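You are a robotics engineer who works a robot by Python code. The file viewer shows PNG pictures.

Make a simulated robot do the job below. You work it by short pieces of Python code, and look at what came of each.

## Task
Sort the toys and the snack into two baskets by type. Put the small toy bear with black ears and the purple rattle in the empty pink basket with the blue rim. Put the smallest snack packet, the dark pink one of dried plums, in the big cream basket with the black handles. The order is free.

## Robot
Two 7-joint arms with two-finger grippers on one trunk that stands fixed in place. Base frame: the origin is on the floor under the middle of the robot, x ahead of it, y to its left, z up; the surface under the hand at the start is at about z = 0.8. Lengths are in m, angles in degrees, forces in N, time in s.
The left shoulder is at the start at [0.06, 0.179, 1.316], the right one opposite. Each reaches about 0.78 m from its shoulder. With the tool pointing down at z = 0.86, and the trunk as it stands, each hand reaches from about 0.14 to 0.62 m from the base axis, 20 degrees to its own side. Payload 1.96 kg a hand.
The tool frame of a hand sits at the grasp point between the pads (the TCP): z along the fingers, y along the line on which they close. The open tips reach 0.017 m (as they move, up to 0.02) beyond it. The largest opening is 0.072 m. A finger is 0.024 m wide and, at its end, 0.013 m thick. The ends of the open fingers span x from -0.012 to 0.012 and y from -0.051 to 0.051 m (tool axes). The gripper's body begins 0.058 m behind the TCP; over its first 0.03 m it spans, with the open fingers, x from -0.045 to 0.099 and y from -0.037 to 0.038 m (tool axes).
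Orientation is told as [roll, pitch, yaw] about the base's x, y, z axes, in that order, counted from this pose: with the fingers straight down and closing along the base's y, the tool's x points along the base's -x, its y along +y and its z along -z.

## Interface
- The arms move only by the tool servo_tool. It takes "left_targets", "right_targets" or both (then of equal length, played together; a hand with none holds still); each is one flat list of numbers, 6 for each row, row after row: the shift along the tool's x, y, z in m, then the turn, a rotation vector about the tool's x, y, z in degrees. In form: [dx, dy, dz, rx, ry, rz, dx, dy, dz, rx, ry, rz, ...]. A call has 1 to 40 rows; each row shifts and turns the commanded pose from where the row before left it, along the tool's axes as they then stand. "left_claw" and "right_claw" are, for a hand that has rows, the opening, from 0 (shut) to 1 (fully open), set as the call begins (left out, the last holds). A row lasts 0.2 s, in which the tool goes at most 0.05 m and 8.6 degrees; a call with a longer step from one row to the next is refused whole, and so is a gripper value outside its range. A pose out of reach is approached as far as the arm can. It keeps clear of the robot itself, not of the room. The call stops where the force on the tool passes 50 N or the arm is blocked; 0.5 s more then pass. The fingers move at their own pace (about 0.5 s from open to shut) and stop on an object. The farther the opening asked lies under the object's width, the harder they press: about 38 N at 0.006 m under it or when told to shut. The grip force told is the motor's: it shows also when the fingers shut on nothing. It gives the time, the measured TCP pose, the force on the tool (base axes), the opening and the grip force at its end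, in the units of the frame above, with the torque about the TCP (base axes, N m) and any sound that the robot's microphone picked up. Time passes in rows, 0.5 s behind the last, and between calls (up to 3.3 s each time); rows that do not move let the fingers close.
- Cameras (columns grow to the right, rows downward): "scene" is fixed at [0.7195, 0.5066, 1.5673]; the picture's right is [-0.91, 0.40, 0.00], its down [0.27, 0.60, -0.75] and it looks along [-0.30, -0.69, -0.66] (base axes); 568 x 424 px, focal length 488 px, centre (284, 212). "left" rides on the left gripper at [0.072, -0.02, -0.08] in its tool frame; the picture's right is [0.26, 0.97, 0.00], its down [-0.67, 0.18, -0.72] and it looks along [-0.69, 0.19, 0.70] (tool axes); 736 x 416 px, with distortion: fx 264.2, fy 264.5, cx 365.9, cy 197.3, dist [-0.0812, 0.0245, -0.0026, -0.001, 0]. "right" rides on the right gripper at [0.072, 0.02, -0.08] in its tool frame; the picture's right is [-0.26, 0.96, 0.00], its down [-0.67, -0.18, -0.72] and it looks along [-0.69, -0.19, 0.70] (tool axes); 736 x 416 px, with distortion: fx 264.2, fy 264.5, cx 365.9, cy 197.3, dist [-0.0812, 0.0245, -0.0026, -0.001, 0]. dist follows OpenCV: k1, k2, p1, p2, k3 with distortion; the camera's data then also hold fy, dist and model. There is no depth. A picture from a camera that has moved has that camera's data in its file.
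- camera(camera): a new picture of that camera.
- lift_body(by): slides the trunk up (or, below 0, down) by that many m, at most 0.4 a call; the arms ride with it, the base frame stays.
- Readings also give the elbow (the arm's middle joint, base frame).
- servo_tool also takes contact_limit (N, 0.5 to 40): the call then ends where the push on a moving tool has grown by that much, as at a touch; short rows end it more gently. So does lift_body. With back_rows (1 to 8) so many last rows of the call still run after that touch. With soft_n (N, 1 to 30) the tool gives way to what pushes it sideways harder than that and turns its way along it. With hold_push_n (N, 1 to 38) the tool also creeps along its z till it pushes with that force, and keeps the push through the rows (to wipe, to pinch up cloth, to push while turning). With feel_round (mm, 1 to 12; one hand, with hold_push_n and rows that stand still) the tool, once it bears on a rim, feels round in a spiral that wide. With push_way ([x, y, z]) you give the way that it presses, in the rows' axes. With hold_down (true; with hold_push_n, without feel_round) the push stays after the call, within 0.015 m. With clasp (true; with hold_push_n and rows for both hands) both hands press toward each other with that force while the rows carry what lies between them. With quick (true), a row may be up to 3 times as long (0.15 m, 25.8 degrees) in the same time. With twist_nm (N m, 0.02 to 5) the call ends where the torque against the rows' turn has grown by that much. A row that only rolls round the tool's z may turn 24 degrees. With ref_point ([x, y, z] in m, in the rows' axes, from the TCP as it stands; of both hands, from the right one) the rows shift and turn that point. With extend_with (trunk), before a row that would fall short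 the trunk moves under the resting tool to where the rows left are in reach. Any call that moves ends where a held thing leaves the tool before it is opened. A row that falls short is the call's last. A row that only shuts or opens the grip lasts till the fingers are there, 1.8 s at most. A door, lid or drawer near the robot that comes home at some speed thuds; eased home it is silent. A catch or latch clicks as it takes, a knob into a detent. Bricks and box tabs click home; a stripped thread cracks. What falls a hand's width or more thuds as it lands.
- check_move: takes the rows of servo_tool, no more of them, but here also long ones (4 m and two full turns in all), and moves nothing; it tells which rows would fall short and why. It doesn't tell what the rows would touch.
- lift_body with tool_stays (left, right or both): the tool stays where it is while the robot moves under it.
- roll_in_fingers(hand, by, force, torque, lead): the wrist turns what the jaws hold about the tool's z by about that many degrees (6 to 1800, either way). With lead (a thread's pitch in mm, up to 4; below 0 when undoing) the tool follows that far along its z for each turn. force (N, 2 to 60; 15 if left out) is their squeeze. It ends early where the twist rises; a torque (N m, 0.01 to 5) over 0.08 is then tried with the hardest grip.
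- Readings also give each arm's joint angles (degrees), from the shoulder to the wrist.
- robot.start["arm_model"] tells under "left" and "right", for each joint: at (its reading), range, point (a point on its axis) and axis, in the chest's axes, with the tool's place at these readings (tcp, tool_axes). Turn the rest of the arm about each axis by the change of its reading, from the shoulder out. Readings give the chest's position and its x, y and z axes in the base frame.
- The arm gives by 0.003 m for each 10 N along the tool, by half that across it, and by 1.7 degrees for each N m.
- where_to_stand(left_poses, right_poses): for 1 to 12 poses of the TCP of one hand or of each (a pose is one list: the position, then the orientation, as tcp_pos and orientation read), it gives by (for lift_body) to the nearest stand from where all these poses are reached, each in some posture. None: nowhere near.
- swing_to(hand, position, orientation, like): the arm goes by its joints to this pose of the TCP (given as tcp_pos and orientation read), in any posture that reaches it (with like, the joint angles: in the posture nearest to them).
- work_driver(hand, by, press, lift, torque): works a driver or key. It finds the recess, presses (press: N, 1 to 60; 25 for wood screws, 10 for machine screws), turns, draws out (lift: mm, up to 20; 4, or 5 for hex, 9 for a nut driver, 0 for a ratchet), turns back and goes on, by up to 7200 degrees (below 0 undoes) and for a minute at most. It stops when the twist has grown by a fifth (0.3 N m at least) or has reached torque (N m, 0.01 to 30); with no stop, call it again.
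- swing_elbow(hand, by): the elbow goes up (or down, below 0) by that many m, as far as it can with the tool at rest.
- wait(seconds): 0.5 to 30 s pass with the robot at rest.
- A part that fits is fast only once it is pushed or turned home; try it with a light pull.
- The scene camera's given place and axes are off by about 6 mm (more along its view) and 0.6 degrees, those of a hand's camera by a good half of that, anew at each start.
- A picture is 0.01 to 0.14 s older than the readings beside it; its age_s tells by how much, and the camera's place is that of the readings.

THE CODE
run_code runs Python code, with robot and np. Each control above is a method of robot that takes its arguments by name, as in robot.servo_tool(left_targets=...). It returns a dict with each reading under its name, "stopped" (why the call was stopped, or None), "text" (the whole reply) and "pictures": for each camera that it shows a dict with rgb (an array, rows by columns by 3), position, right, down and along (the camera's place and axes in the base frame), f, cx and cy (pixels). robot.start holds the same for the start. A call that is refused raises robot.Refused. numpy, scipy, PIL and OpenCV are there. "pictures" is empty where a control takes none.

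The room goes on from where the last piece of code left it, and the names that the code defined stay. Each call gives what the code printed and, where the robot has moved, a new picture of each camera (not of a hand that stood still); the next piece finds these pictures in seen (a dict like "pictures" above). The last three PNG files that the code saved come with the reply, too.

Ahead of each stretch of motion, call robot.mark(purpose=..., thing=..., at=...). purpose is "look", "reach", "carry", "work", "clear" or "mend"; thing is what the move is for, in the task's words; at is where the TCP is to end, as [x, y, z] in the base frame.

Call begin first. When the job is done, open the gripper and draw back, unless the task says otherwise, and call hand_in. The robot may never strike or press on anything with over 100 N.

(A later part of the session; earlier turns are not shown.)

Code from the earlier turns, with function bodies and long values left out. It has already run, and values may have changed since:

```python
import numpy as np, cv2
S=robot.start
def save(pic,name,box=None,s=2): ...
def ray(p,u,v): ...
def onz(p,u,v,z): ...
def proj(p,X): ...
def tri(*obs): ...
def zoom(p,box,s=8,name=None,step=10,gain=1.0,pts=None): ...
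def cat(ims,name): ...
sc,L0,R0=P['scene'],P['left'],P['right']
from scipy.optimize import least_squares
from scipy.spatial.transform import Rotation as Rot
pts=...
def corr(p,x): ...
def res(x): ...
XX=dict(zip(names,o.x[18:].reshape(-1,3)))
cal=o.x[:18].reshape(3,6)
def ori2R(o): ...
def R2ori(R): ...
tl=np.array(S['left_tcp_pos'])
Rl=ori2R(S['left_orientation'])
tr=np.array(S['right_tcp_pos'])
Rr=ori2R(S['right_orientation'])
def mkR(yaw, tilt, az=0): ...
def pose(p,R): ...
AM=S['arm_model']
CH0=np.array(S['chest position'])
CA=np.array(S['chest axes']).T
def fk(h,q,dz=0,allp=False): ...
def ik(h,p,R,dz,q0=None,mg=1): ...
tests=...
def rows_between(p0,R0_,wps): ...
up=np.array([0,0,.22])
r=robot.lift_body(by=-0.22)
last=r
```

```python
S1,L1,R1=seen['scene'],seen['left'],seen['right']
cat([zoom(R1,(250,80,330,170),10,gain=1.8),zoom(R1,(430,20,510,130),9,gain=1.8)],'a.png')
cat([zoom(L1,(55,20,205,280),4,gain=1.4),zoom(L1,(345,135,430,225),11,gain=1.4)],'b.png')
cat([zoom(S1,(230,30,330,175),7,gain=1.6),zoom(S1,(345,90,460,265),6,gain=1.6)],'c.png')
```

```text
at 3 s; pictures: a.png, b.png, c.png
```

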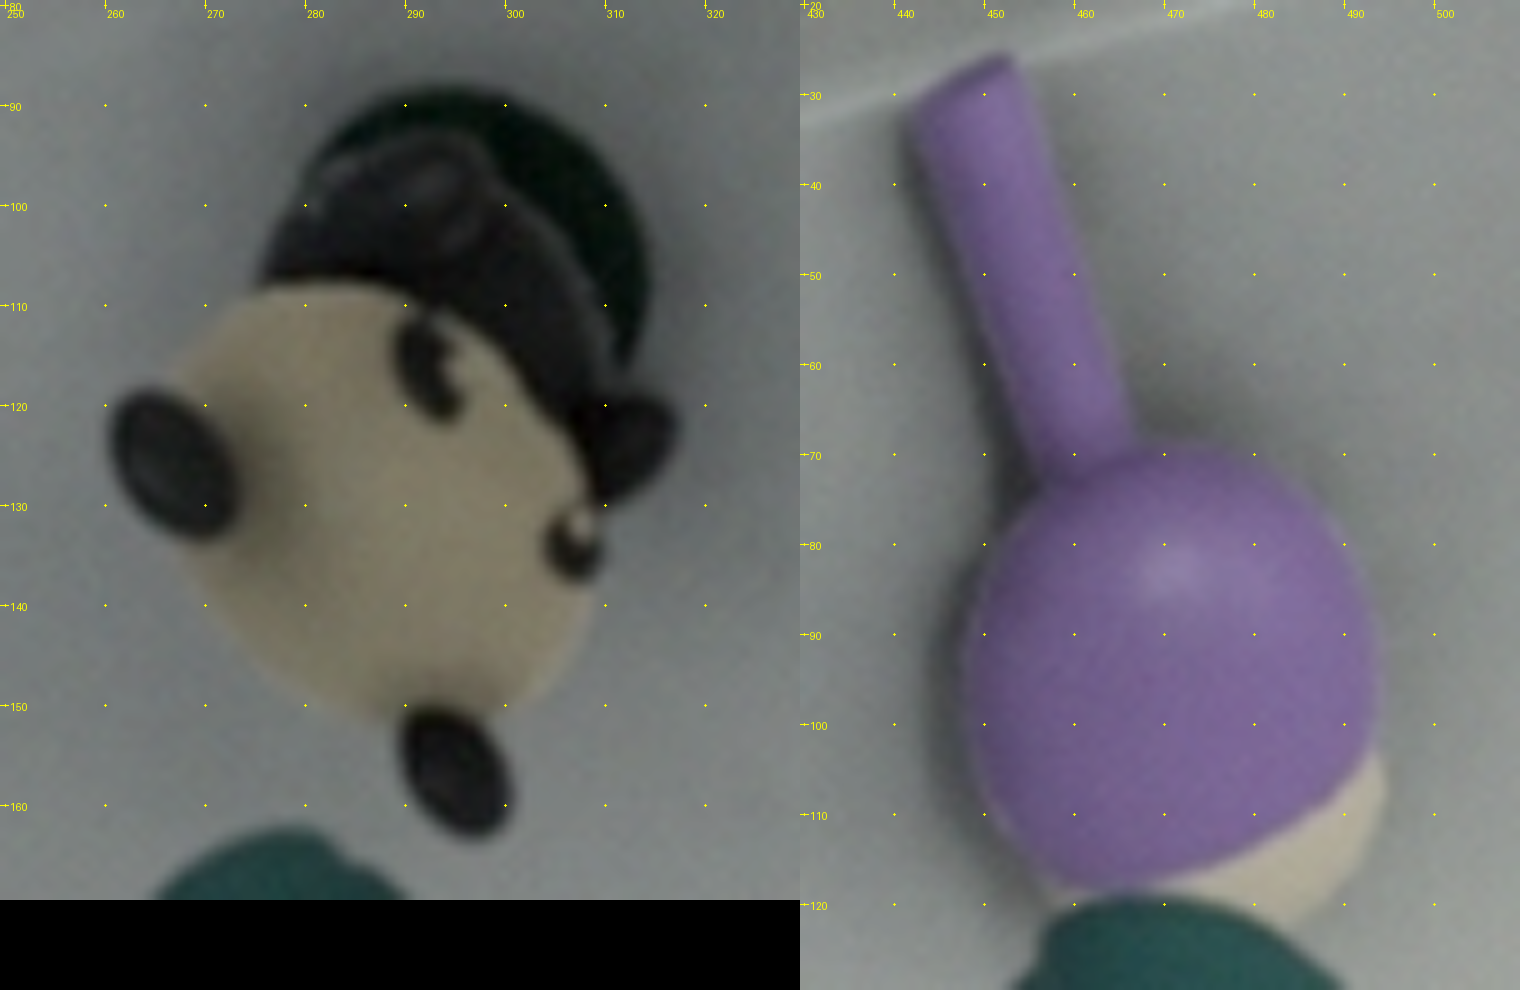

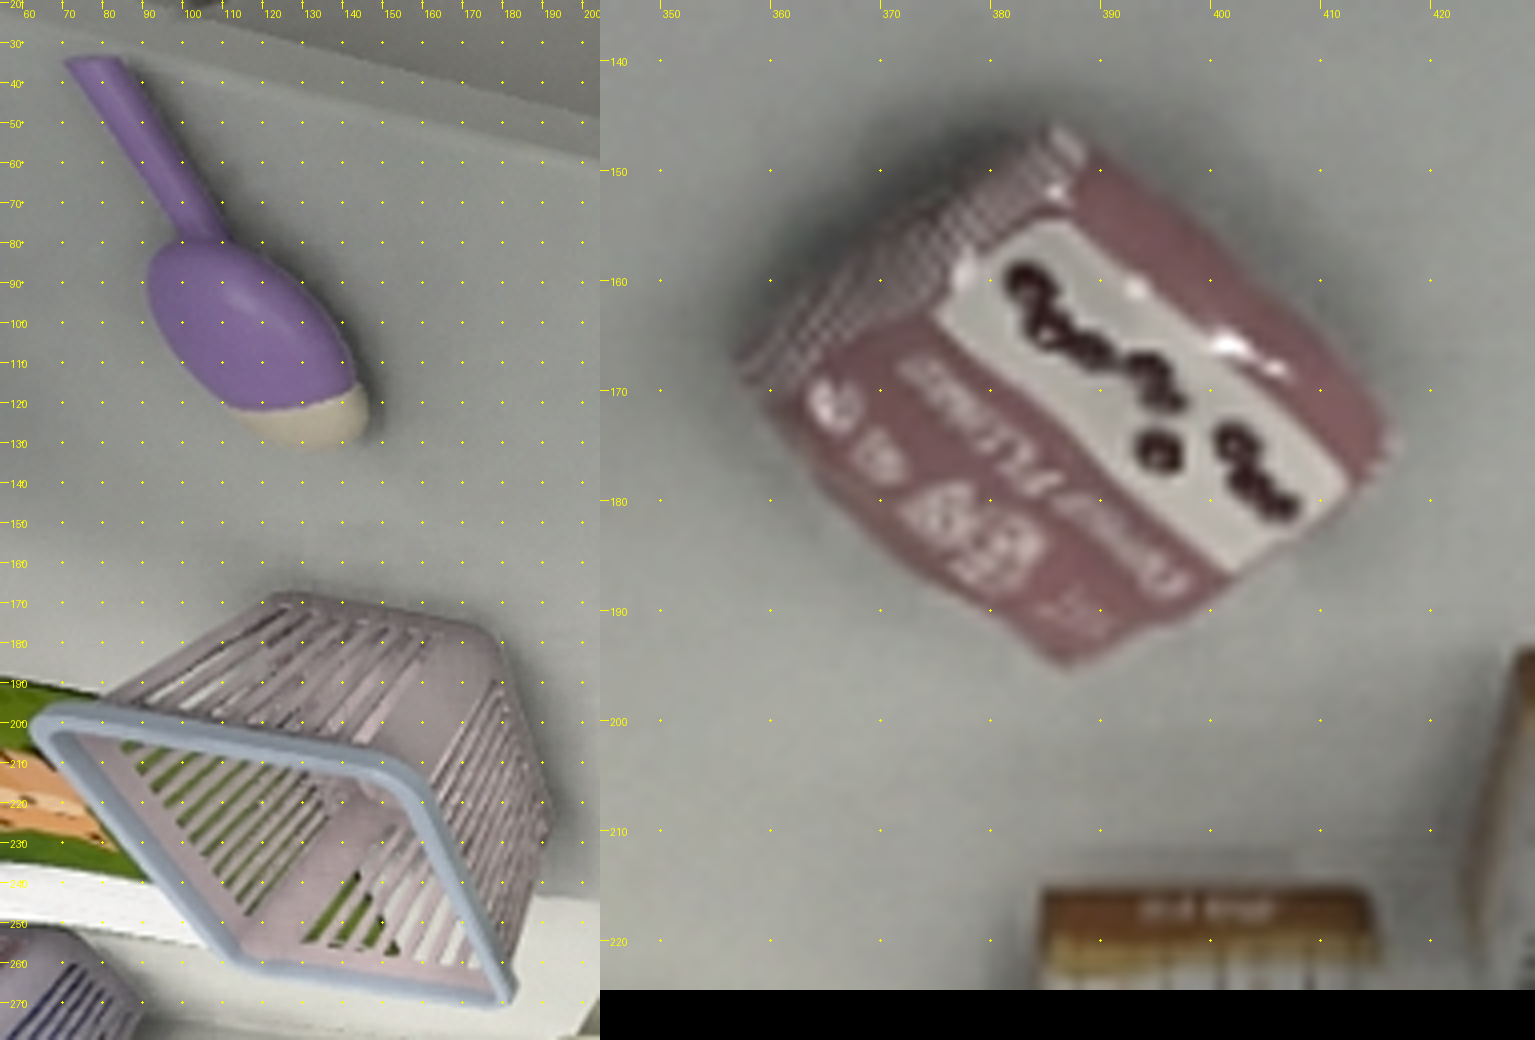

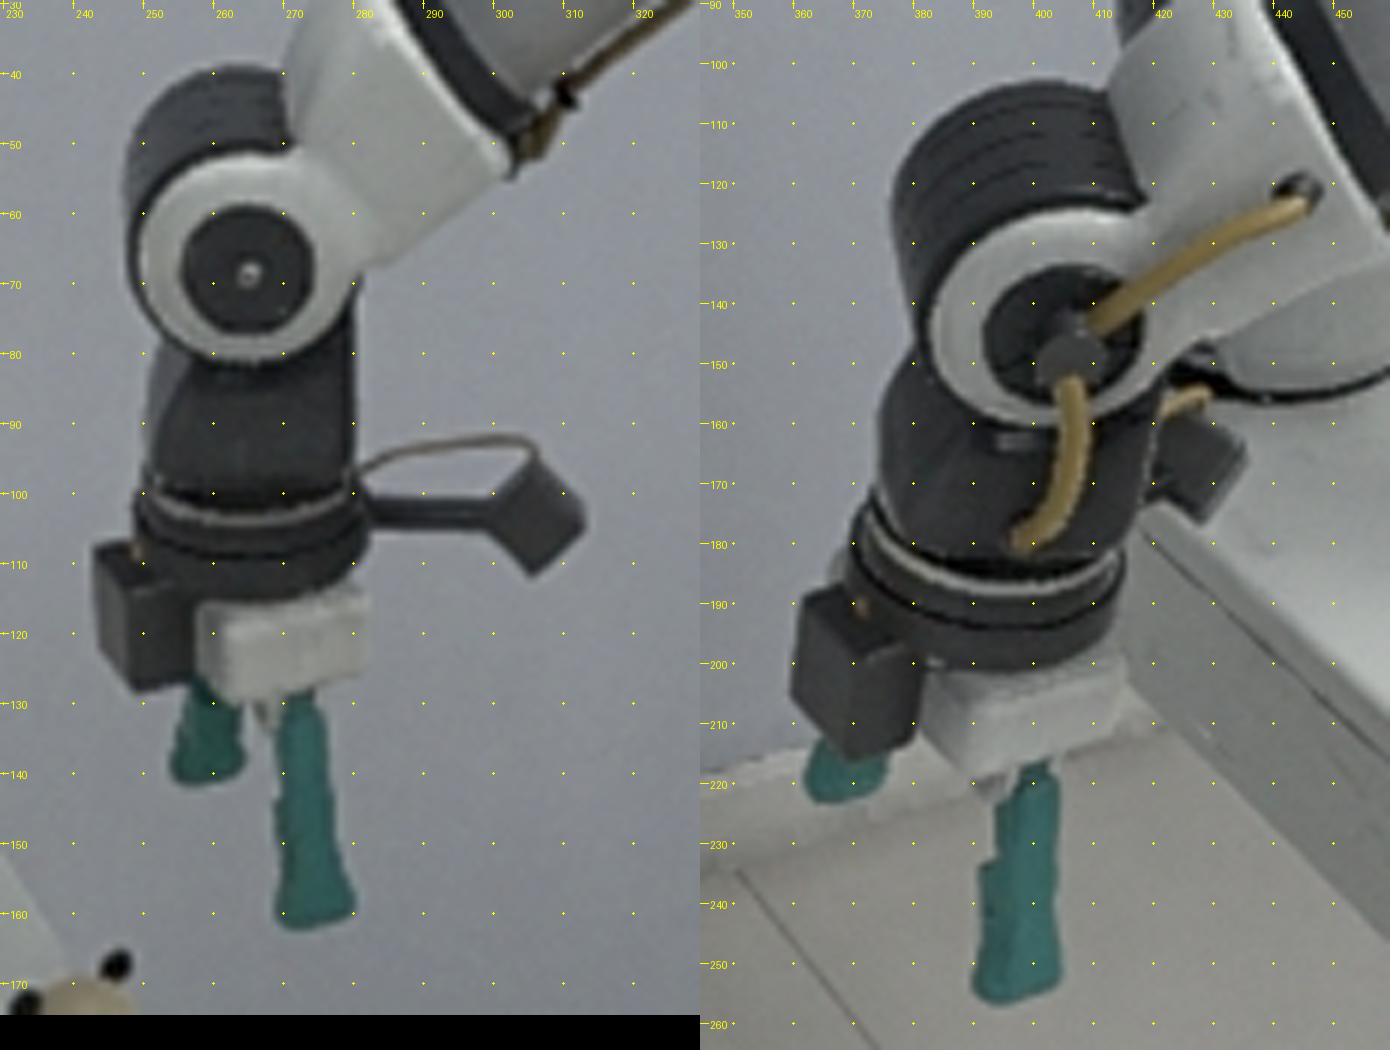

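```python
pts['earA']['R']=(266.9,126);pts['earB']['R']=(295,156.8)
pts['dot']['L']=(395.4,175.6);pts['p1']['L']=(383.5,160.6);pts['pn']['L']=(406,180.3)
pts['hend']=dict(s=(280.7,229.7),R=(447.5,29.5),L=(77.5,34.5))
pts['egg']['L']=(118.7,105)
pts['pk_nr']['L']=(66,198.5);pts['pk_nl']['L']=(155.5,214);pts['pk_fr']['L']=(113,259.5)
pts['pk_fl']=dict(l=(226.5,181.5),L=(181,269))
pts['paw']=dict(s=(249,185.3),R=(313,123),r=(333,55.5))
pts['eyeA']=dict(s=(248,177),R=(292.5,116),r=(323,44.5))
pts['eyeB']=dict(s=(240.5,180.3),R=(306.8,133.8))
pts['b2a']=dict(l=(379.5,142.7),L=(384.6,215.2))
pts['pc1']=dict(l=(379.5,80),L=(386,145.5))
pts['pc4']=dict(l=(358.5,98.5),L=(356.5,168))
pts['pc2']=dict(l=(401.5,103.5),L=(417.5,174.5),s=(331,391))
pts['pc3']=dict(l=(381,122),L=(387,195.5),s=(296.5,387))
views=dict(s=(sc,0),l=(L0,1),r=(R0,2),L=(L1,1),R=(R1,2))
def corr2(p,x):
    q=dict(p);B=np.stack([p['right'],p['down'],p['along']],1)
    q['position']=np.array(p['position'])+B@x[:3]
    B2=B@Rot.from_rotvec(x[3:6]).as_matrix()
    q['right'],q['down'],q['along']=B2.T
    return q
def BA():
    global cal,XX
    names=list(pts)
    X0=np.array([tri(*[(views[c][0],*uv) for c,uv in pts[n].items()])[0] for n in names])
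    def res(x):
        cc={c:corr2(p,x[6*i:6*i+6]) for c,(p,i) in views.items()}
        X=x[18:].reshape(-1,3);r=[]
        for n,Xi in zip(names,X):
            sg=0.4 if n.startswith('m_') or n in('dot','p1','pn','earA','earB') else 1.0
            for c,uv in pts[n].items(): r+=list((proj(cc[c],Xi)[0]-uv)/sg)
        for i,k in enumerate((1,.55,.55)):
            r+=list(x[6*i:6*i+3]/(0.004*k))+list(x[6*i+3:6*i+6]/(np.radians(.4)*k))
        z=[Xi[2] for n,Xi in zip(names,X) if n.startswith('m_')];r+=list((z-np.mean(z))/0.0003)
        return np.array(r)
    o=least_squares(res,np.r_[np.zeros(18),X0.ravel()],x_scale=0.01,loss='soft_l1',f_scale=2)
    cal=o.x[:18].reshape(3,6);XX=dict(zip(names,o.x[18:].reshape(-1,3)))
    print(o.cost,cal.round(4))
BA()
for n in XX:print(n,XX[n].round(4))
C=lambda p,k:corr2(p,cal['slr'.index(k)])
scC,LC,RC,LC1,RC1=C(sc,'s'),C(L0,'l'),C(R0,'r'),C(L1,'l'),C(R1,'r')
print('head',tri((scC,240.5,176.7),(RC,318.8,55.5),(RC1,287,129.7)))
print('base',tri((scC,241.2,193.5),(RC1,296.5,106.5)))
print('pink bottom',[onz(LC1,u,v,.806).round(3) for u,v in[(122,167),(178,177),(192.5,225)]])
```

```text
30.447950820687943 [[ 0.0029  0.0035 -0.006   0.004  -0.006   0.0025]
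 [-0.0004 -0.0004  0.0033  0.0019  0.0005  0.0009]
 [-0.0026  0.0006 -0.0023  0.001  -0.0039 -0.0017]]
earA [ 0.4205 -0.4057  0.8721]
earB [ 0.4576 -0.3964  0.8723]
egg [ 0.4731 -0.217   0.8133]
dot [0.4887 0.1295 0.8192]
p1 [0.4687 0.1059 0.818 ]
pn [0.4939 0.1476 0.8179]
pk_nr [ 0.5761 -0.2713  0.8835]
pk_nl [ 0.5784 -0.17    0.8826]
pk_fr [ 0.7238 -0.2748  0.8844]
m_nose [ 0.7595 -0.4237  0.804 ]
m_flower [ 0.7942 -0.3728  0.804 ]
m_f2 [ 0.7556 -0.4961  0.804 ]
m_f3 [ 0.8506 -0.513   0.8041]
c_h1 [ 0.6436 -0.0241  0.9419]
c_h2 [0.6458 0.0381 0.9426]
c_nl [0.6544 0.1267 0.9422]
c_fl [0.8146 0.1205 0.9444]
c_nr [ 0.6437 -0.1138  0.9404]
c_fr [ 0.8058 -0.1196  0.9415]
cap1 [0.5413 0.2297 0.9378]
cap2 [0.6074 0.1801 0.9386]
hend [ 0.4049 -0.2344  0.8051]
pk_fl [ 0.727  -0.1722  0.8813]
paw [ 0.4418 -0.3754  0.8463]
eyeA [ 0.4238 -0.3853  0.8585]
eyeB [ 0.445  -0.3809  0.8577]
b2a [0.5926 0.1489 0.8003]
pc1 [0.4529 0.1053 0.806 ]
pc4 [0.4983 0.0762 0.8079]
pc2 [0.4852 0.1627 0.8101]
pc3 [0.535  0.1338 0.8117]
head (array([ 0.438 , -0.399 ,  0.8536]), [0.0008, 0.0008, 0.0004])
base (array([ 0.4398, -0.4015,  0.8003]), [0.0001, 0.0001])
pink bottom [array([ 0.585, -0.257,  0.806]), array([ 0.584, -0.178,  0.806]), array([ 0.704, -0.18 ,  0.806])]
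at 3 s; pictures: none, as the robot has not moved
```

```python
from scipy.interpolate import PchipInterpolator
def cur(h): return np.array(last[h+'_tcp_pos']),ori2R(last[h+'_orientation'])
def path(h,wps,v=0.04,w=7.0,start=None,ease=True):
    p0,Ra=start or cur(h)
    Ps=[p0]+[np.array(a,float) for a,_ in wps];Rs=[Ra]+[b for _,b in wps]
    rv=[Rot.from_matrix(R@Ra.T).as_rotvec() for R in Rs]
    d=[max(np.linalg.norm(Ps[i+1]-Ps[i])/v,np.degrees(Rot.from_matrix(Rs[i+1]@Rs[i].T).magnitude())/w,1e-3) for i in range(len(wps))]
    s=np.r_[0,np.cumsum(d)]
    f=PchipInterpolator(s,np.c_[Ps,rv])
    ss=np.linspace(0,s[-1],600);Y=f(ss)
    dd=np.maximum(np.linalg.norm(np.diff(Y[:,:3],axis=0),axis=1)/v,np.degrees(np.linalg.norm(np.diff(Y[:,3:],axis=0),axis=1))/w)
    L=np.r_[0,np.cumsum(dd)]
    n=int(np.ceil(L[-1]+(1.6 if ease else 0)))
    wt=np.array([min(1,(i+1)*.4,(n-i)*.4) for i in range(n)]) if ease else np.ones(n)
    u=np.cumsum(wt)/wt.sum()*L[-1]
    Z=f(np.interp(u,L,ss))
    seq=[(z[:3],Rot.from_rotvec(z[3:]).as_matrix()@Ra) for z in Z]
    return rows_between(p0,Ra,seq),seq
def show(r,h):
    print('stopped',r['stopped'],'|',{k[len(h)+1:]:r[k] for k in r if k.startswith(h+'_')},'chest',r['chest position'])
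    for ln in r['text'].split('\n'):
        if not ln.startswith(('left_','right_','chest','trunk','clock')):print('  >',ln)
def go(h,wps,claw=None,v=0.04,w=7.0,**kw):
    global last
    rows,seq=path(h,wps,v,w)
    a={h+'_targets':rows}
    c=robot.check_move(**a)['text']
    if 'every row is in reach' not in c: print('NOT MOVED',c);return None
    if claw is not None:a[h+'_claw']=claw
    last=robot.servo_tool(**a,**kw);show(last,h);return last
def grip(h,claw,n=1):
    global last
    last=robot.servo_tool(**{h+'_targets':[0.]*6*n,h+'_claw':claw});show(last,h);return last
Rg=mkR(14.5,12,14.5);pg=np.array([.471,-.2165,.824])
go('right',[(pg-0.065*Rg[:,2],Rg)])
```

```text
stopped None | {'tcp_pos': [0.4587, -0.2189, 0.8874], 'orientation': [-0.2, -12.1, 14.4], 'contact_force': [0.7, 1.1, -0.8], 'moment': [0.01, 0.04, -0.01], 'width': 0.0719, 'gripper_force': 0.0, 'joint angles': [16.8, 29.5, 9.8, 117.8, -0.4, 21.8, -22.8], 'elbow': [0.2173, -0.2214, 1.3137]} chest [0.0019, -0.001, 1.0965]
  > right joints allow a turn about the tool's z of: [250.0, -200.0]
at 5 s; pictures: scene, right
```

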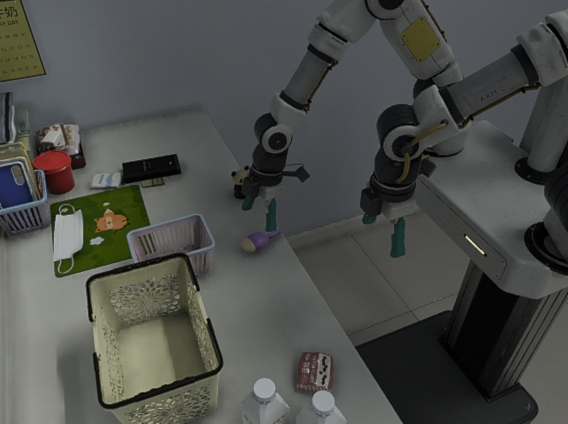

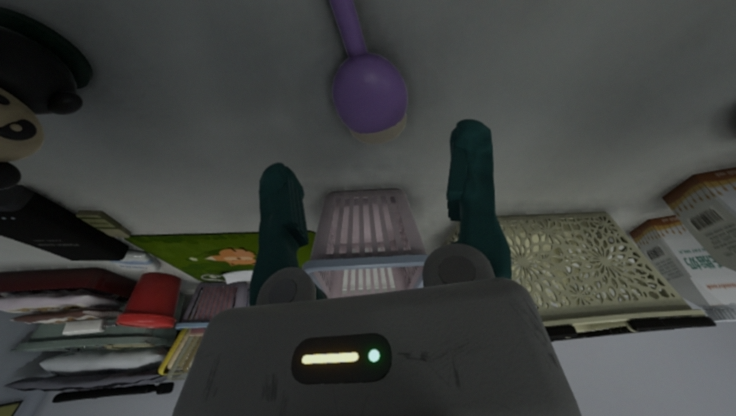

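```python
R2=seen['right'];RC2=C(R2,'r')
def purple_edge(p,box):
    im=np.asarray(p['rgb']).astype(float);s=4
    sub=cv2.resize(im[box[1]:box[3],box[0]:box[2]],None,fx=s,fy=s,interpolation=cv2.INTER_CUBIC)
    return sub
def ell(c,a,b,yaw,pit,n=24):
    u=np.array([np.cos(np.radians(yaw))*np.cos(np.radians(pit)),np.sin(np.radians(yaw))*np.cos(np.radians(pit)),np.sin(np.radians(pit))])
    v=np.cross([0,0,1],u);v/=np.linalg.norm(v);w=np.cross(u,v)
    return np.array([c+a*np.cos(t)*u+b*np.sin(t)*(np.cos(f)*v+np.sin(f)*w) for t in np.linspace(0,np.pi,n) for f in np.linspace(0,2*np.pi,2*n)])
def hull(p,X):
    uv=proj(p,X).astype(np.float32);return X[cv2.convexHull(uv,returnPoints=False)[:,0]]
E=ell(np.array([.473,-.216,.816]),.03,.018,14.5,8)
cat([zoom(RC2,(310,0,430,160),5,gain=1.7,pts=hull(RC2,E)),zoom(RC1,(430,20,510,130),6,gain=1.7,pts=hull(RC1,E)),zoom(LC1,(70,40,160,140),6,gain=1.5,pts=hull(LC1,E))],'a.png')
cat([zoom(scC,(230,220,290,260),10,gain=1.5,pts=hull(scC,E)),zoom(RC,(405,0,465,70),10,gain=1.5,pts=hull(RC,E))],'b.png')
zoom(RC2,(290,175,440,300),7,'c.png',gain=1.7,pts=np.array([XX[k] for k in('pk_nr','pk_nl','pk_fr','pk_fl')]))
```

```text
at 5 s; pictures: a.png, b.png, c.png
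```

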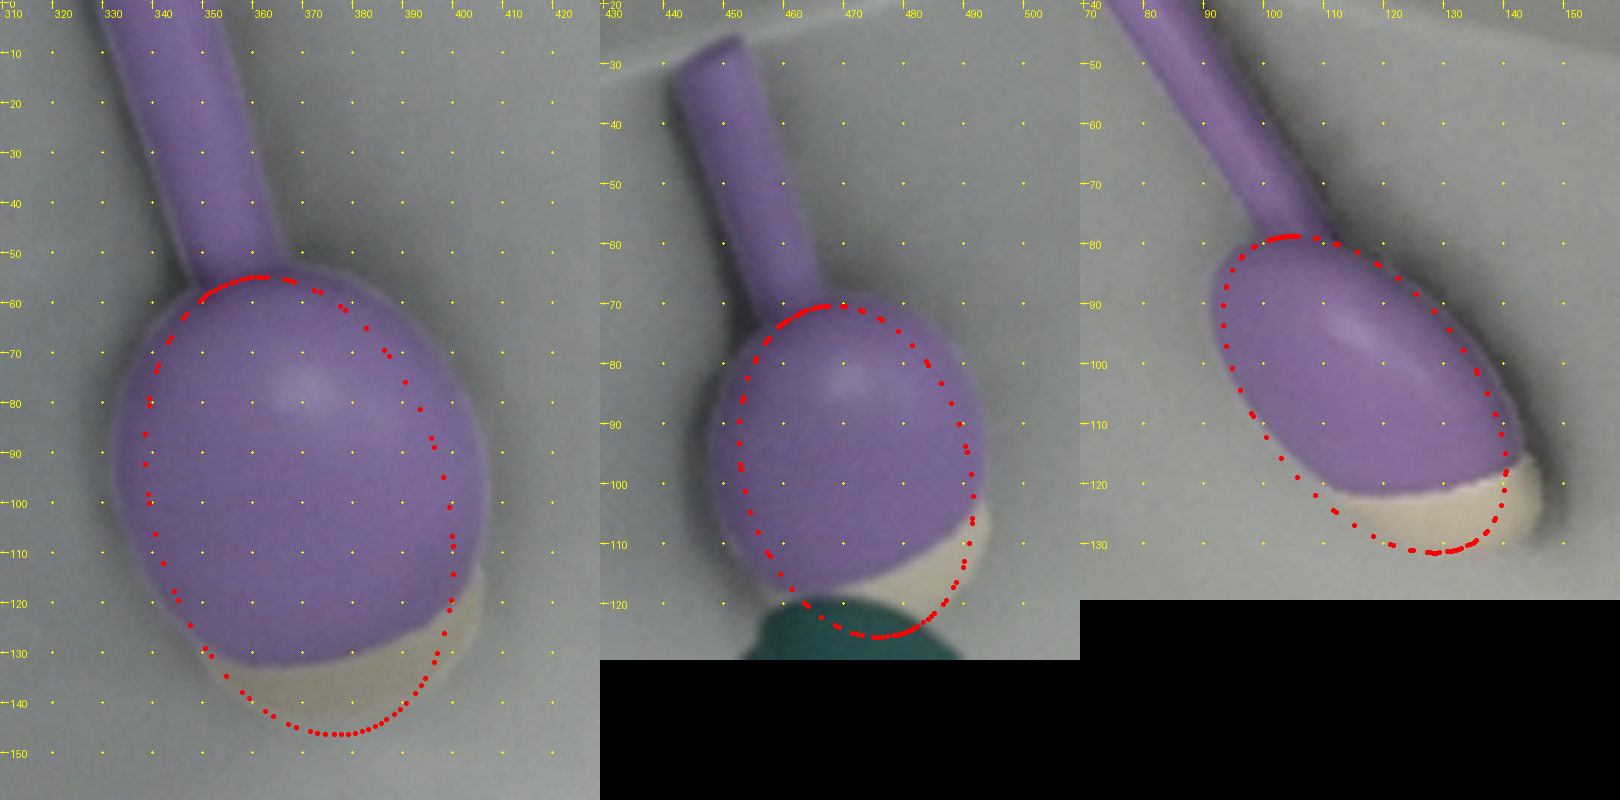

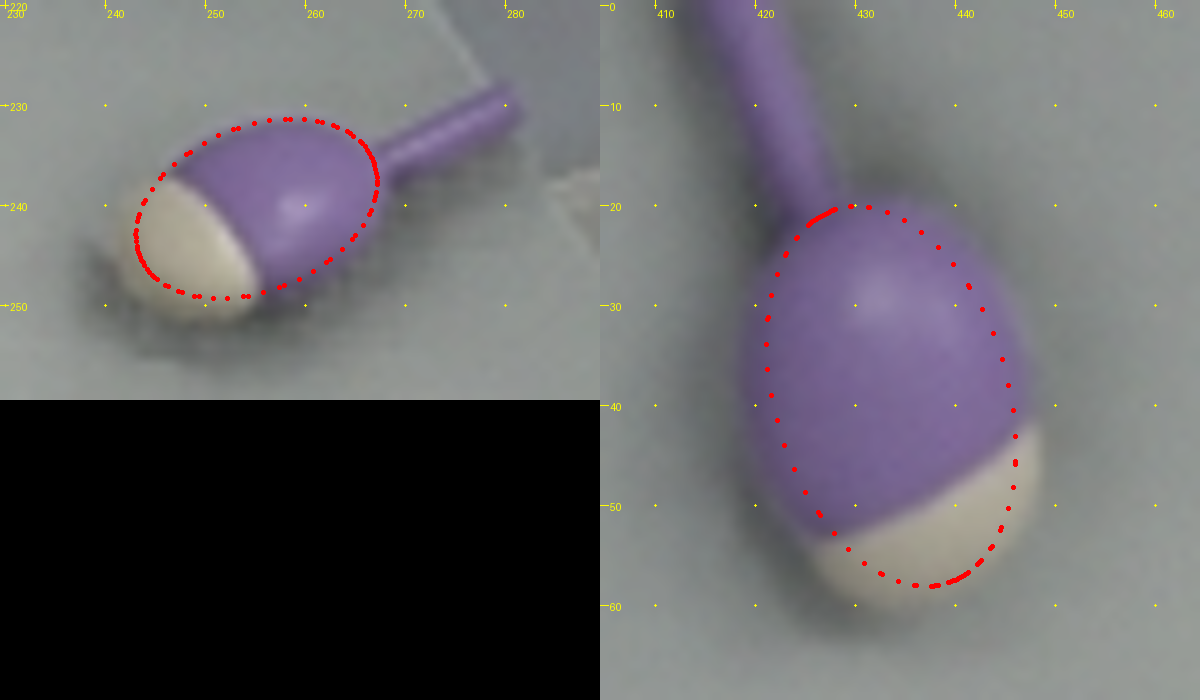

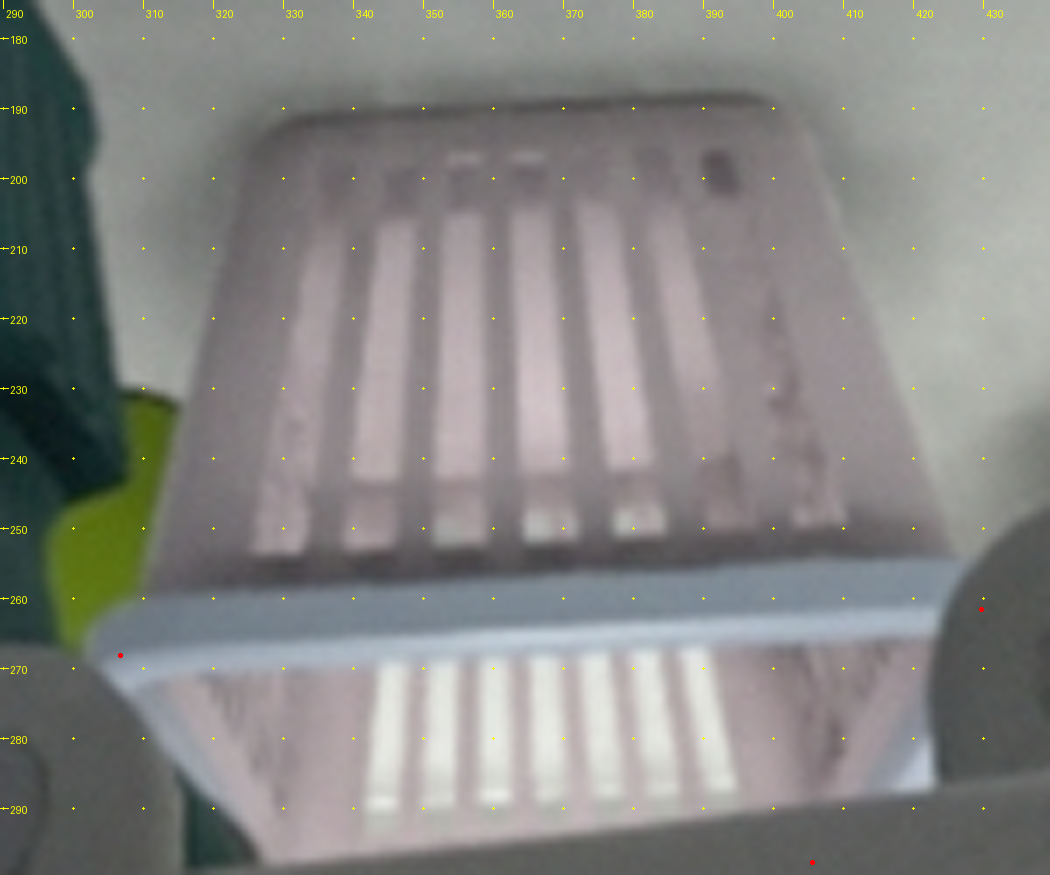

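```python
outl=[(RC2,[(332,92),(335,76),(342,63),(372,53.5),(386,58),(398,70),(405,85),(407,100),(406,122),(398,134),(385,141),(370,142),(355,136),(343,123),(335,108)]),
(RC1,[(447.5,95),(450,82),(455,75),(472,68.3),(482,71.5),(490,81),(493.8,93),(494.3,107),(491,116),(484,122),(455,116),(449.5,106)]),
(LC1,[(91.2,89),(94,82),(115,81),(128,89.5),(138,102),(143.5,115),(146.5,123),(143,129.5),(134,131.5),(120,128.5),(108,120.5),(97,108),(92.5,98)]),
(scC,[(241,243),(243,239),(250,233),(258,231.3),(265,233.3),(267.8,240),(264,246),(256,249.7),(250,251.6),(243.5,249)]),
(RC,[(418.5,37),(420.5,27),(433,19),(441,22.5),(446.5,32),(448.7,45),(445,55),(435,60.3),(427,56),(421,48)])]
def eres(x,outl):
    c=x[:3];Rr=Rot.from_euler('xyz',[0,-x[7],x[6]],degrees=True).as_matrix();M=np.diag(1/x[3:6])@Rr.T
    r=[]
    for p,uv in outl:
        for u,v in uv:
            o,d=ray(p,u,v);o2=M@(o-c);d2=M@d;d2/=np.linalg.norm(d2)
            r.append((np.linalg.norm(o2-d2*(o2@d2))-1)*0.02*p['f']/np.linalg.norm(o-c))
    return r
o=least_squares(eres,[.473,-.216,.815,.031,.022,.016,14.5,5],args=(outl,),x_scale=[.01]*6+[10,10]);print(o.x.round(4),np.std(o.fun));egg=o.x
print([onz(RC2,u,v,.8).round(4) for u,v in[(330,191),(397,187.7)]])
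```

```text
[ 4.73400e-01 -2.15500e-01  8.14000e-01  3.26000e-02  2.29000e-02
  1.48000e-02  1.55992e+01  4.38600e-01] 0.5326778974107733
[array([ 0.5891, -0.2558,  0.8   ]), array([ 0.5887, -0.1874,  0.8   ])]
at 5 s; pictures: none, as the robot has not moved
```

```python
Rg=mkR(15,12,15);pg=egg[:3]-0.0097*Rg[:,2]
robot.mark(purpose='reach',thing='purple rattle',at=[float(a) for a in pg])
r=go('right',[(pg,Rg)],v=0.025)
if r and not r['stopped'] and np.linalg.norm(r['right_contact_force'])<6:
    grip('right',0.53)
```

```text
stopped None | {'tcp_pos': [0.4689, -0.2165, 0.8234], 'orientation': [0.1, -11.9, 14.9], 'contact_force': [0.7, 0.9, 0.5], 'moment': [0.01, 0.05, 0.0], 'width': 0.0719, 'gripper_force': 0.0, 'joint angles': [14.4, 41.9, 7.9, 112.4, -1.9, 14.9, -22.2], 'elbow': [0.2608, -0.2253, 1.2709]} chest [0.002, -0.0011, 1.0965]
  > right joints allow a turn about the tool's z of: [250.0, -200.0]
stopped None | {'tcp_pos': [0.4707, -0.2154, 0.8234], 'orientation': [0.2, -11.9, 14.9], 'contact_force': [0.2, 0.0, 0.5], 'mean force': [0.16, -0.08, 0.12], 'moment': [0.0, 0.0, -0.01], 'width': 0.0434, 'gripper_force': 22.3, 'joint angles': [14.3, 42.0, 7.9, 112.3, -1.8, 15.1, -22.1], 'elbow': [0.2631, -0.2237, 1.2733]} chest [0.002, -0.001, 1.0965]
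  > right joints allow a turn about the tool's z of: [250.0, -200.0]
at 8 s; pictures: scene, right
```

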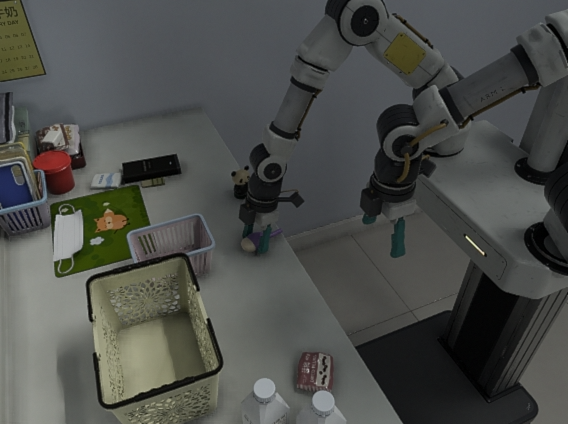

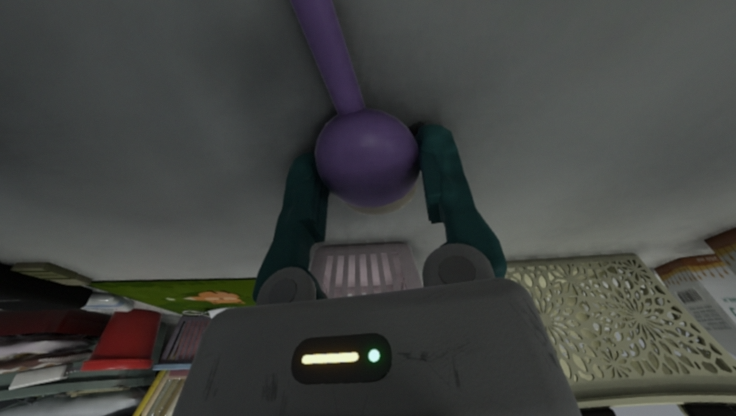

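```python
R3=seen['right'];pG,RG=cur('right')
robot.mark(purpose='carry',thing='purple rattle',at=[0.671,-0.222,0.84])
go('right',[([.478,-.216,.885],mkR(16,13,12)),([.55,-.219,.942],mkR(18,16,6)),([.666,-.222,.93],mkR(20,18,0))])
```

```text
stopped None | {'tcp_pos': [0.6667, -0.2225, 0.9321], 'orientation': [-6.4, -16.7, 21.0], 'contact_force': [0.6, -0.2, 0.1], 'moment': [-0.05, 0.04, 0.03], 'width': 0.0434, 'gripper_force': 21.3, 'joint angles': [8.1, 58.6, 7.0, 55.8, -6.1, 47.9, -22.0], 'elbow': [0.3081, -0.2083, 1.2077]} chest [0.0019, -0.0005, 1.0953]
  > right joints allow a turn about the tool's z of: [210.0, -160.0]
at 11 s; pictures: scene, right
```

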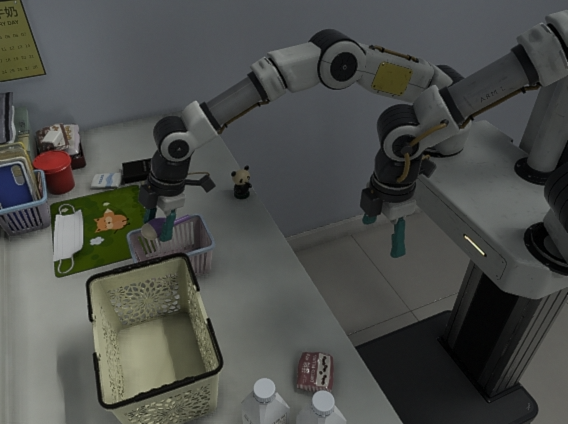

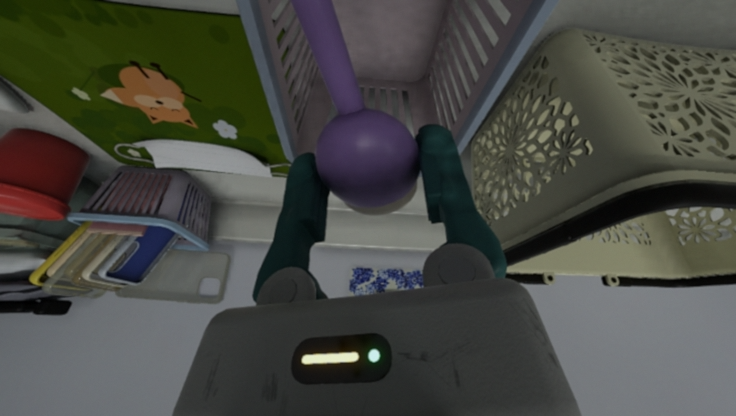

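```python
R4=seen['right'];RC4=C(R4,'r')
def rect(x0,x1,y0,y1,z,n=12):
    return np.array([[x,y,z] for x in np.linspace(x0,x1,n) for y in(y0,y1)]+[[x,y,z] for y in np.linspace(y0,y1,n) for x in(x0,x1)])
G=np.r_[rect(.575,.726,-.274,-.168,.884),rect(.59,.712,-.261,-.183,.803)]
G=G[(G-RC4['position'])@RC4['along']>.05]
zoom(RC4,(220,0,570,220),5,'a.png',gain=1.8,pts=G)
zoom(seen['scene'],(115,150,235,290),8,'b.png',gain=1.5)
```

```text
at 11 s; pictures: a.png, b.png
```

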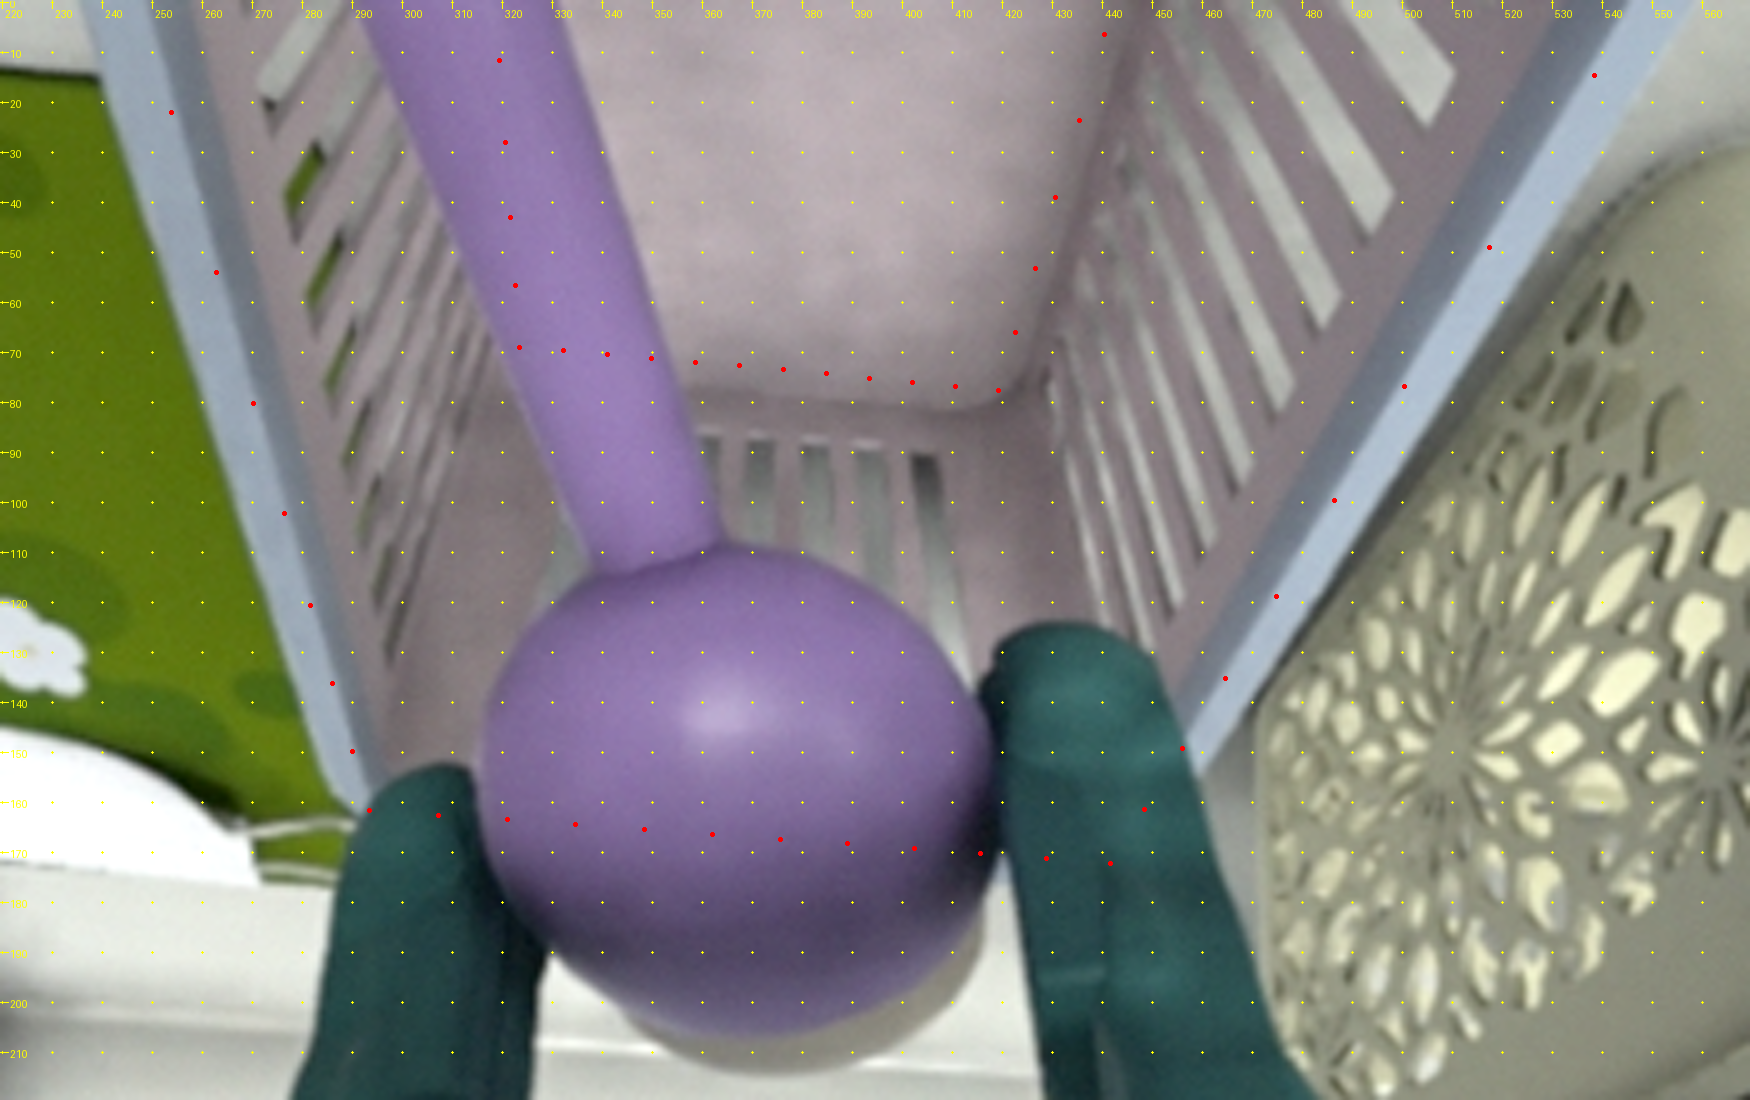

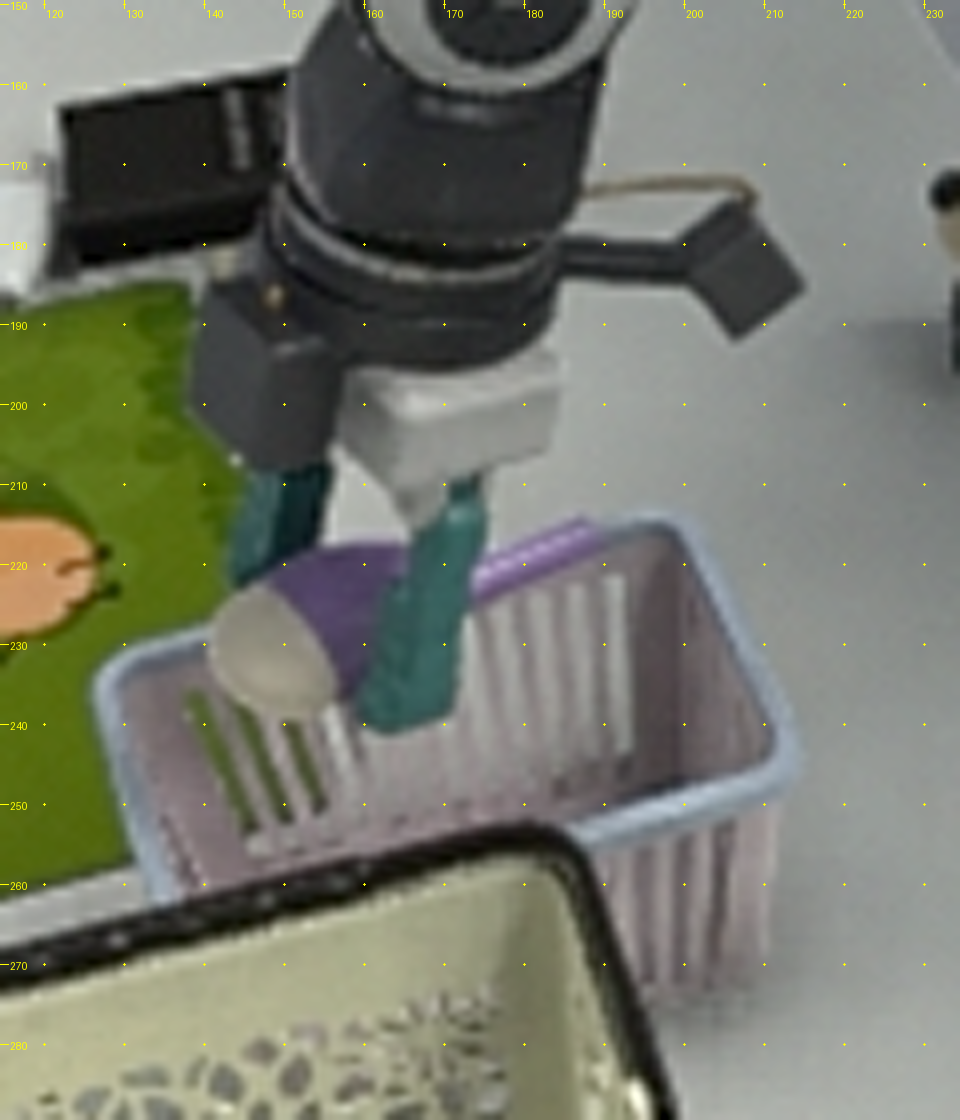

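```python
p,R=cur('right')
for uv in[(206.7,191.8),(215,185),(200,184),(207,175)]:
    o,d=ray(scC,*uv);o2=R.T@(o-p);d2=R.T@d
    n=np.array([-.26,.96,0]);c=np.array([.072,.02,-.08])
    print(uv,[(o2+d2*((c@n+k-o2@n)/(d2@n))).round(4) for k in(.011,0,-.011)])
for x,t in((.675,12),(.677,11),(.677,10),(.675,9)):
    Rp=mkR(20,t,5);pp=np.array([x,-.2215,.838])
    rows,_=path('right',[([.672,-.222,.88],mkR(20,14,3)),(pp,Rp)],v=.025)
    print(x,t,robot.check_move(right_targets=rows)['text'][:120],(pp+Rp@[.078,.033,-.07]).round(4),(pp+Rp@[.084,.012,-.07]).round(4),'egg',(pp+Rp@RG.T@(egg[:3]-pG)).round(4),'end',(pp+Rp@RG.T@(XX['hend']-pG)).round(4))
```

```text
(206.7, 191.8) [array([ 0.0757,  0.0325, -0.0781]), array([ 0.0846,  0.0234, -0.07  ]), array([ 0.0934,  0.0143, -0.0619])]
(215, 185) [array([ 0.0894,  0.0362, -0.0931]), array([ 0.0985,  0.0272, -0.0852]), array([ 0.1075,  0.0182, -0.0774])]
(200, 184) [array([ 0.0587,  0.0279, -0.0971]), array([ 0.0673,  0.0187, -0.0893]), array([ 0.0758,  0.0096, -0.0815])]
(207, 175) [array([ 0.0686,  0.0305, -0.1169]), array([ 0.0773,  0.0214, -0.1094]), array([ 0.086 ,  0.0123, -0.1019])]
0.675 12 every row is in reach [ 0.5777 -0.2183  0.889 ] [ 0.5793 -0.2401  0.889 ] egg [ 0.6779 -0.2219  0.8286] end [ 0.6112 -0.2469  0.8202]
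0.677 11 right hand would fall short: row 5 (row 5: joint 6 at its end (1 is at the shoulder); short by 0.007 m and 1.0 degrees;  [ 0.5806 -0.2182  0.8907] [ 0.5822 -0.24    0.8906] egg [ 0.6797 -0.2219  0.8286] end [ 0.6129 -0.2469  0.8213]
0.677 10 right hand would fall short: row 5, 6 (row 5: joint 6 at its end (1 is at the shoulder); short by 0.014 m and 2.0 degree [ 0.5816 -0.2181  0.8924] [ 0.5831 -0.2399  0.8923] egg [ 0.6795 -0.2219  0.8285] end [ 0.6127 -0.247   0.8225]
0.675 9 right hand would fall short: row 5, 6 (row 5: joint 6 at its end (1 is at the shoulder); short by 0.015 m and 2.0 degree [ 0.5805 -0.218   0.894 ] [ 0.5821 -0.2398  0.894 ] egg [ 0.6774 -0.2219  0.8285] end [ 0.6104 -0.247   0.8236]
at 11 s; pictures: scene
```

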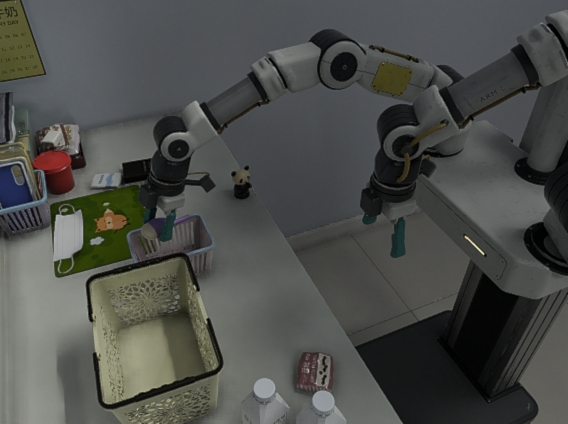

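```python
robot.mark(purpose='carry',thing='purple rattle',at=[0.676,-0.2215,0.833])
r=go('right',[([.673,-.222,.88],mkR(20,15,3)),([.676,-.2215,.8335],mkR(20,12.7,5))],v=.022)
if r and not r['stopped'] and np.linalg.norm(r['right_contact_force'])<4:
    robot.mark(purpose='clear',thing='purple rattle',at=[0.66,-0.222,0.93])
    grip('right',0.74)
```

```text
stopped None | {'tcp_pos': [0.6747, -0.2216, 0.8325], 'orientation': [-3.3, -12.3, 20.2], 'contact_force': [-0.2, -0.2, 1.0], 'moment': [-0.02, 0.2, 0.01], 'width': 0.0434, 'gripper_force': 22.1, 'joint angles': [6.8, 80.5, 7.2, 32.4, -5.6, 54.7, -23.5], 'elbow': [0.3302, -0.2061, 1.1073]} chest [0.002, -0.0004, 1.0953]
  > right joints allow a turn about the tool's z of: [200.0, -150.0]
stopped None | {'tcp_pos': [0.6748, -0.2214, 0.8326], 'orientation': [-3.5, -12.3, 20.3], 'contact_force': [0.5, -0.6, 0.9], 'mean force': [0.46, -0.07, 1.3], 'moment': [-0.02, 0.17, 0.03], 'width': 0.0529, 'gripper_force': 0.1, 'joint angles': [6.7, 80.2, 7.1, 33.1, -5.7, 54.3, -23.4], 'elbow': [0.3307, -0.2026, 1.1082]} chest [0.0021, -0.0005, 1.0953]
  > right joints allow a turn about the tool's z of: [200.0, -150.0]
at 13 s; pictures: scene, right
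```

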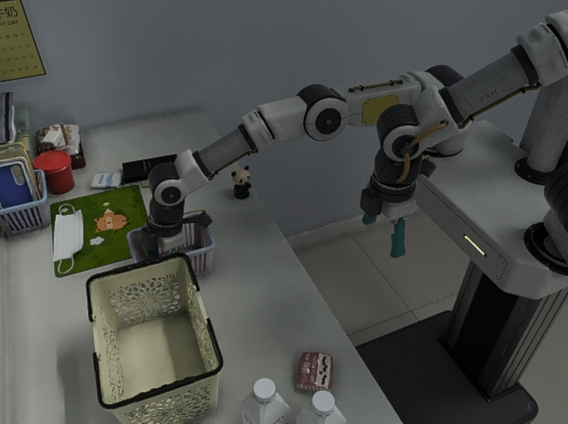

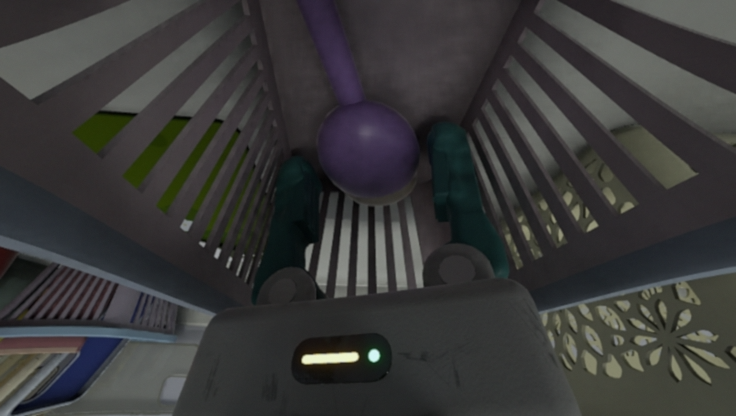

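```python
R5=seen['right'];RC5=C(R5,'r')
outb=[(RC1,[(266,116),(272,110),(282,107.3),(292,110),(300,115),(306,123),(309,138),(305,148),(298,151.5),(287,152),(277,147),(270,139)]),
(scC,[(231.7,178),(234,182.8),(239,184.7),(243.5,183.7),(249.5,177),(248.5,172),(242,168.8),(237,170.3)]),
(RC,[(305.5,56),(308,64),(314,69),(326,68.5),(331,62),(329,50),(316,40.8),(310,42.5)]),
(RC2,[(43,132),(41,146),(32,155),(18,160),(36,116),(22,101),(8,91)])]
o=least_squares(lambda x:eres(np.r_[x,14,0],outb),[.438,-.399,.854,.023,.019,.019],x_scale=.01);print(o.x.round(4),np.std(o.fun));head=o.x
E=ell(head[:3],head[3],head[4],14,0)
B=np.array([[.4395+.0185*np.cos(t),-.4005+.0185*np.sin(t),z] for t in np.linspace(0,6.28,30) for z in(.8,)])
cat([zoom(RC2,(0,0,110,200),4,gain=2.2,pts=np.r_[hull(RC2,E),B]),zoom(RC1,(250,80,330,170),8,gain=1.8,pts=np.r_[hull(RC1,E),B]),zoom(scC,(220,155,260,205),14,gain=1.8,pts=np.r_[hull(scC,E),B])],'a.png')
```

```text
[ 0.4385 -0.399   0.854   0.0232  0.019   0.0183] 0.33136743846172806
at 13 s; pictures: a.png
```

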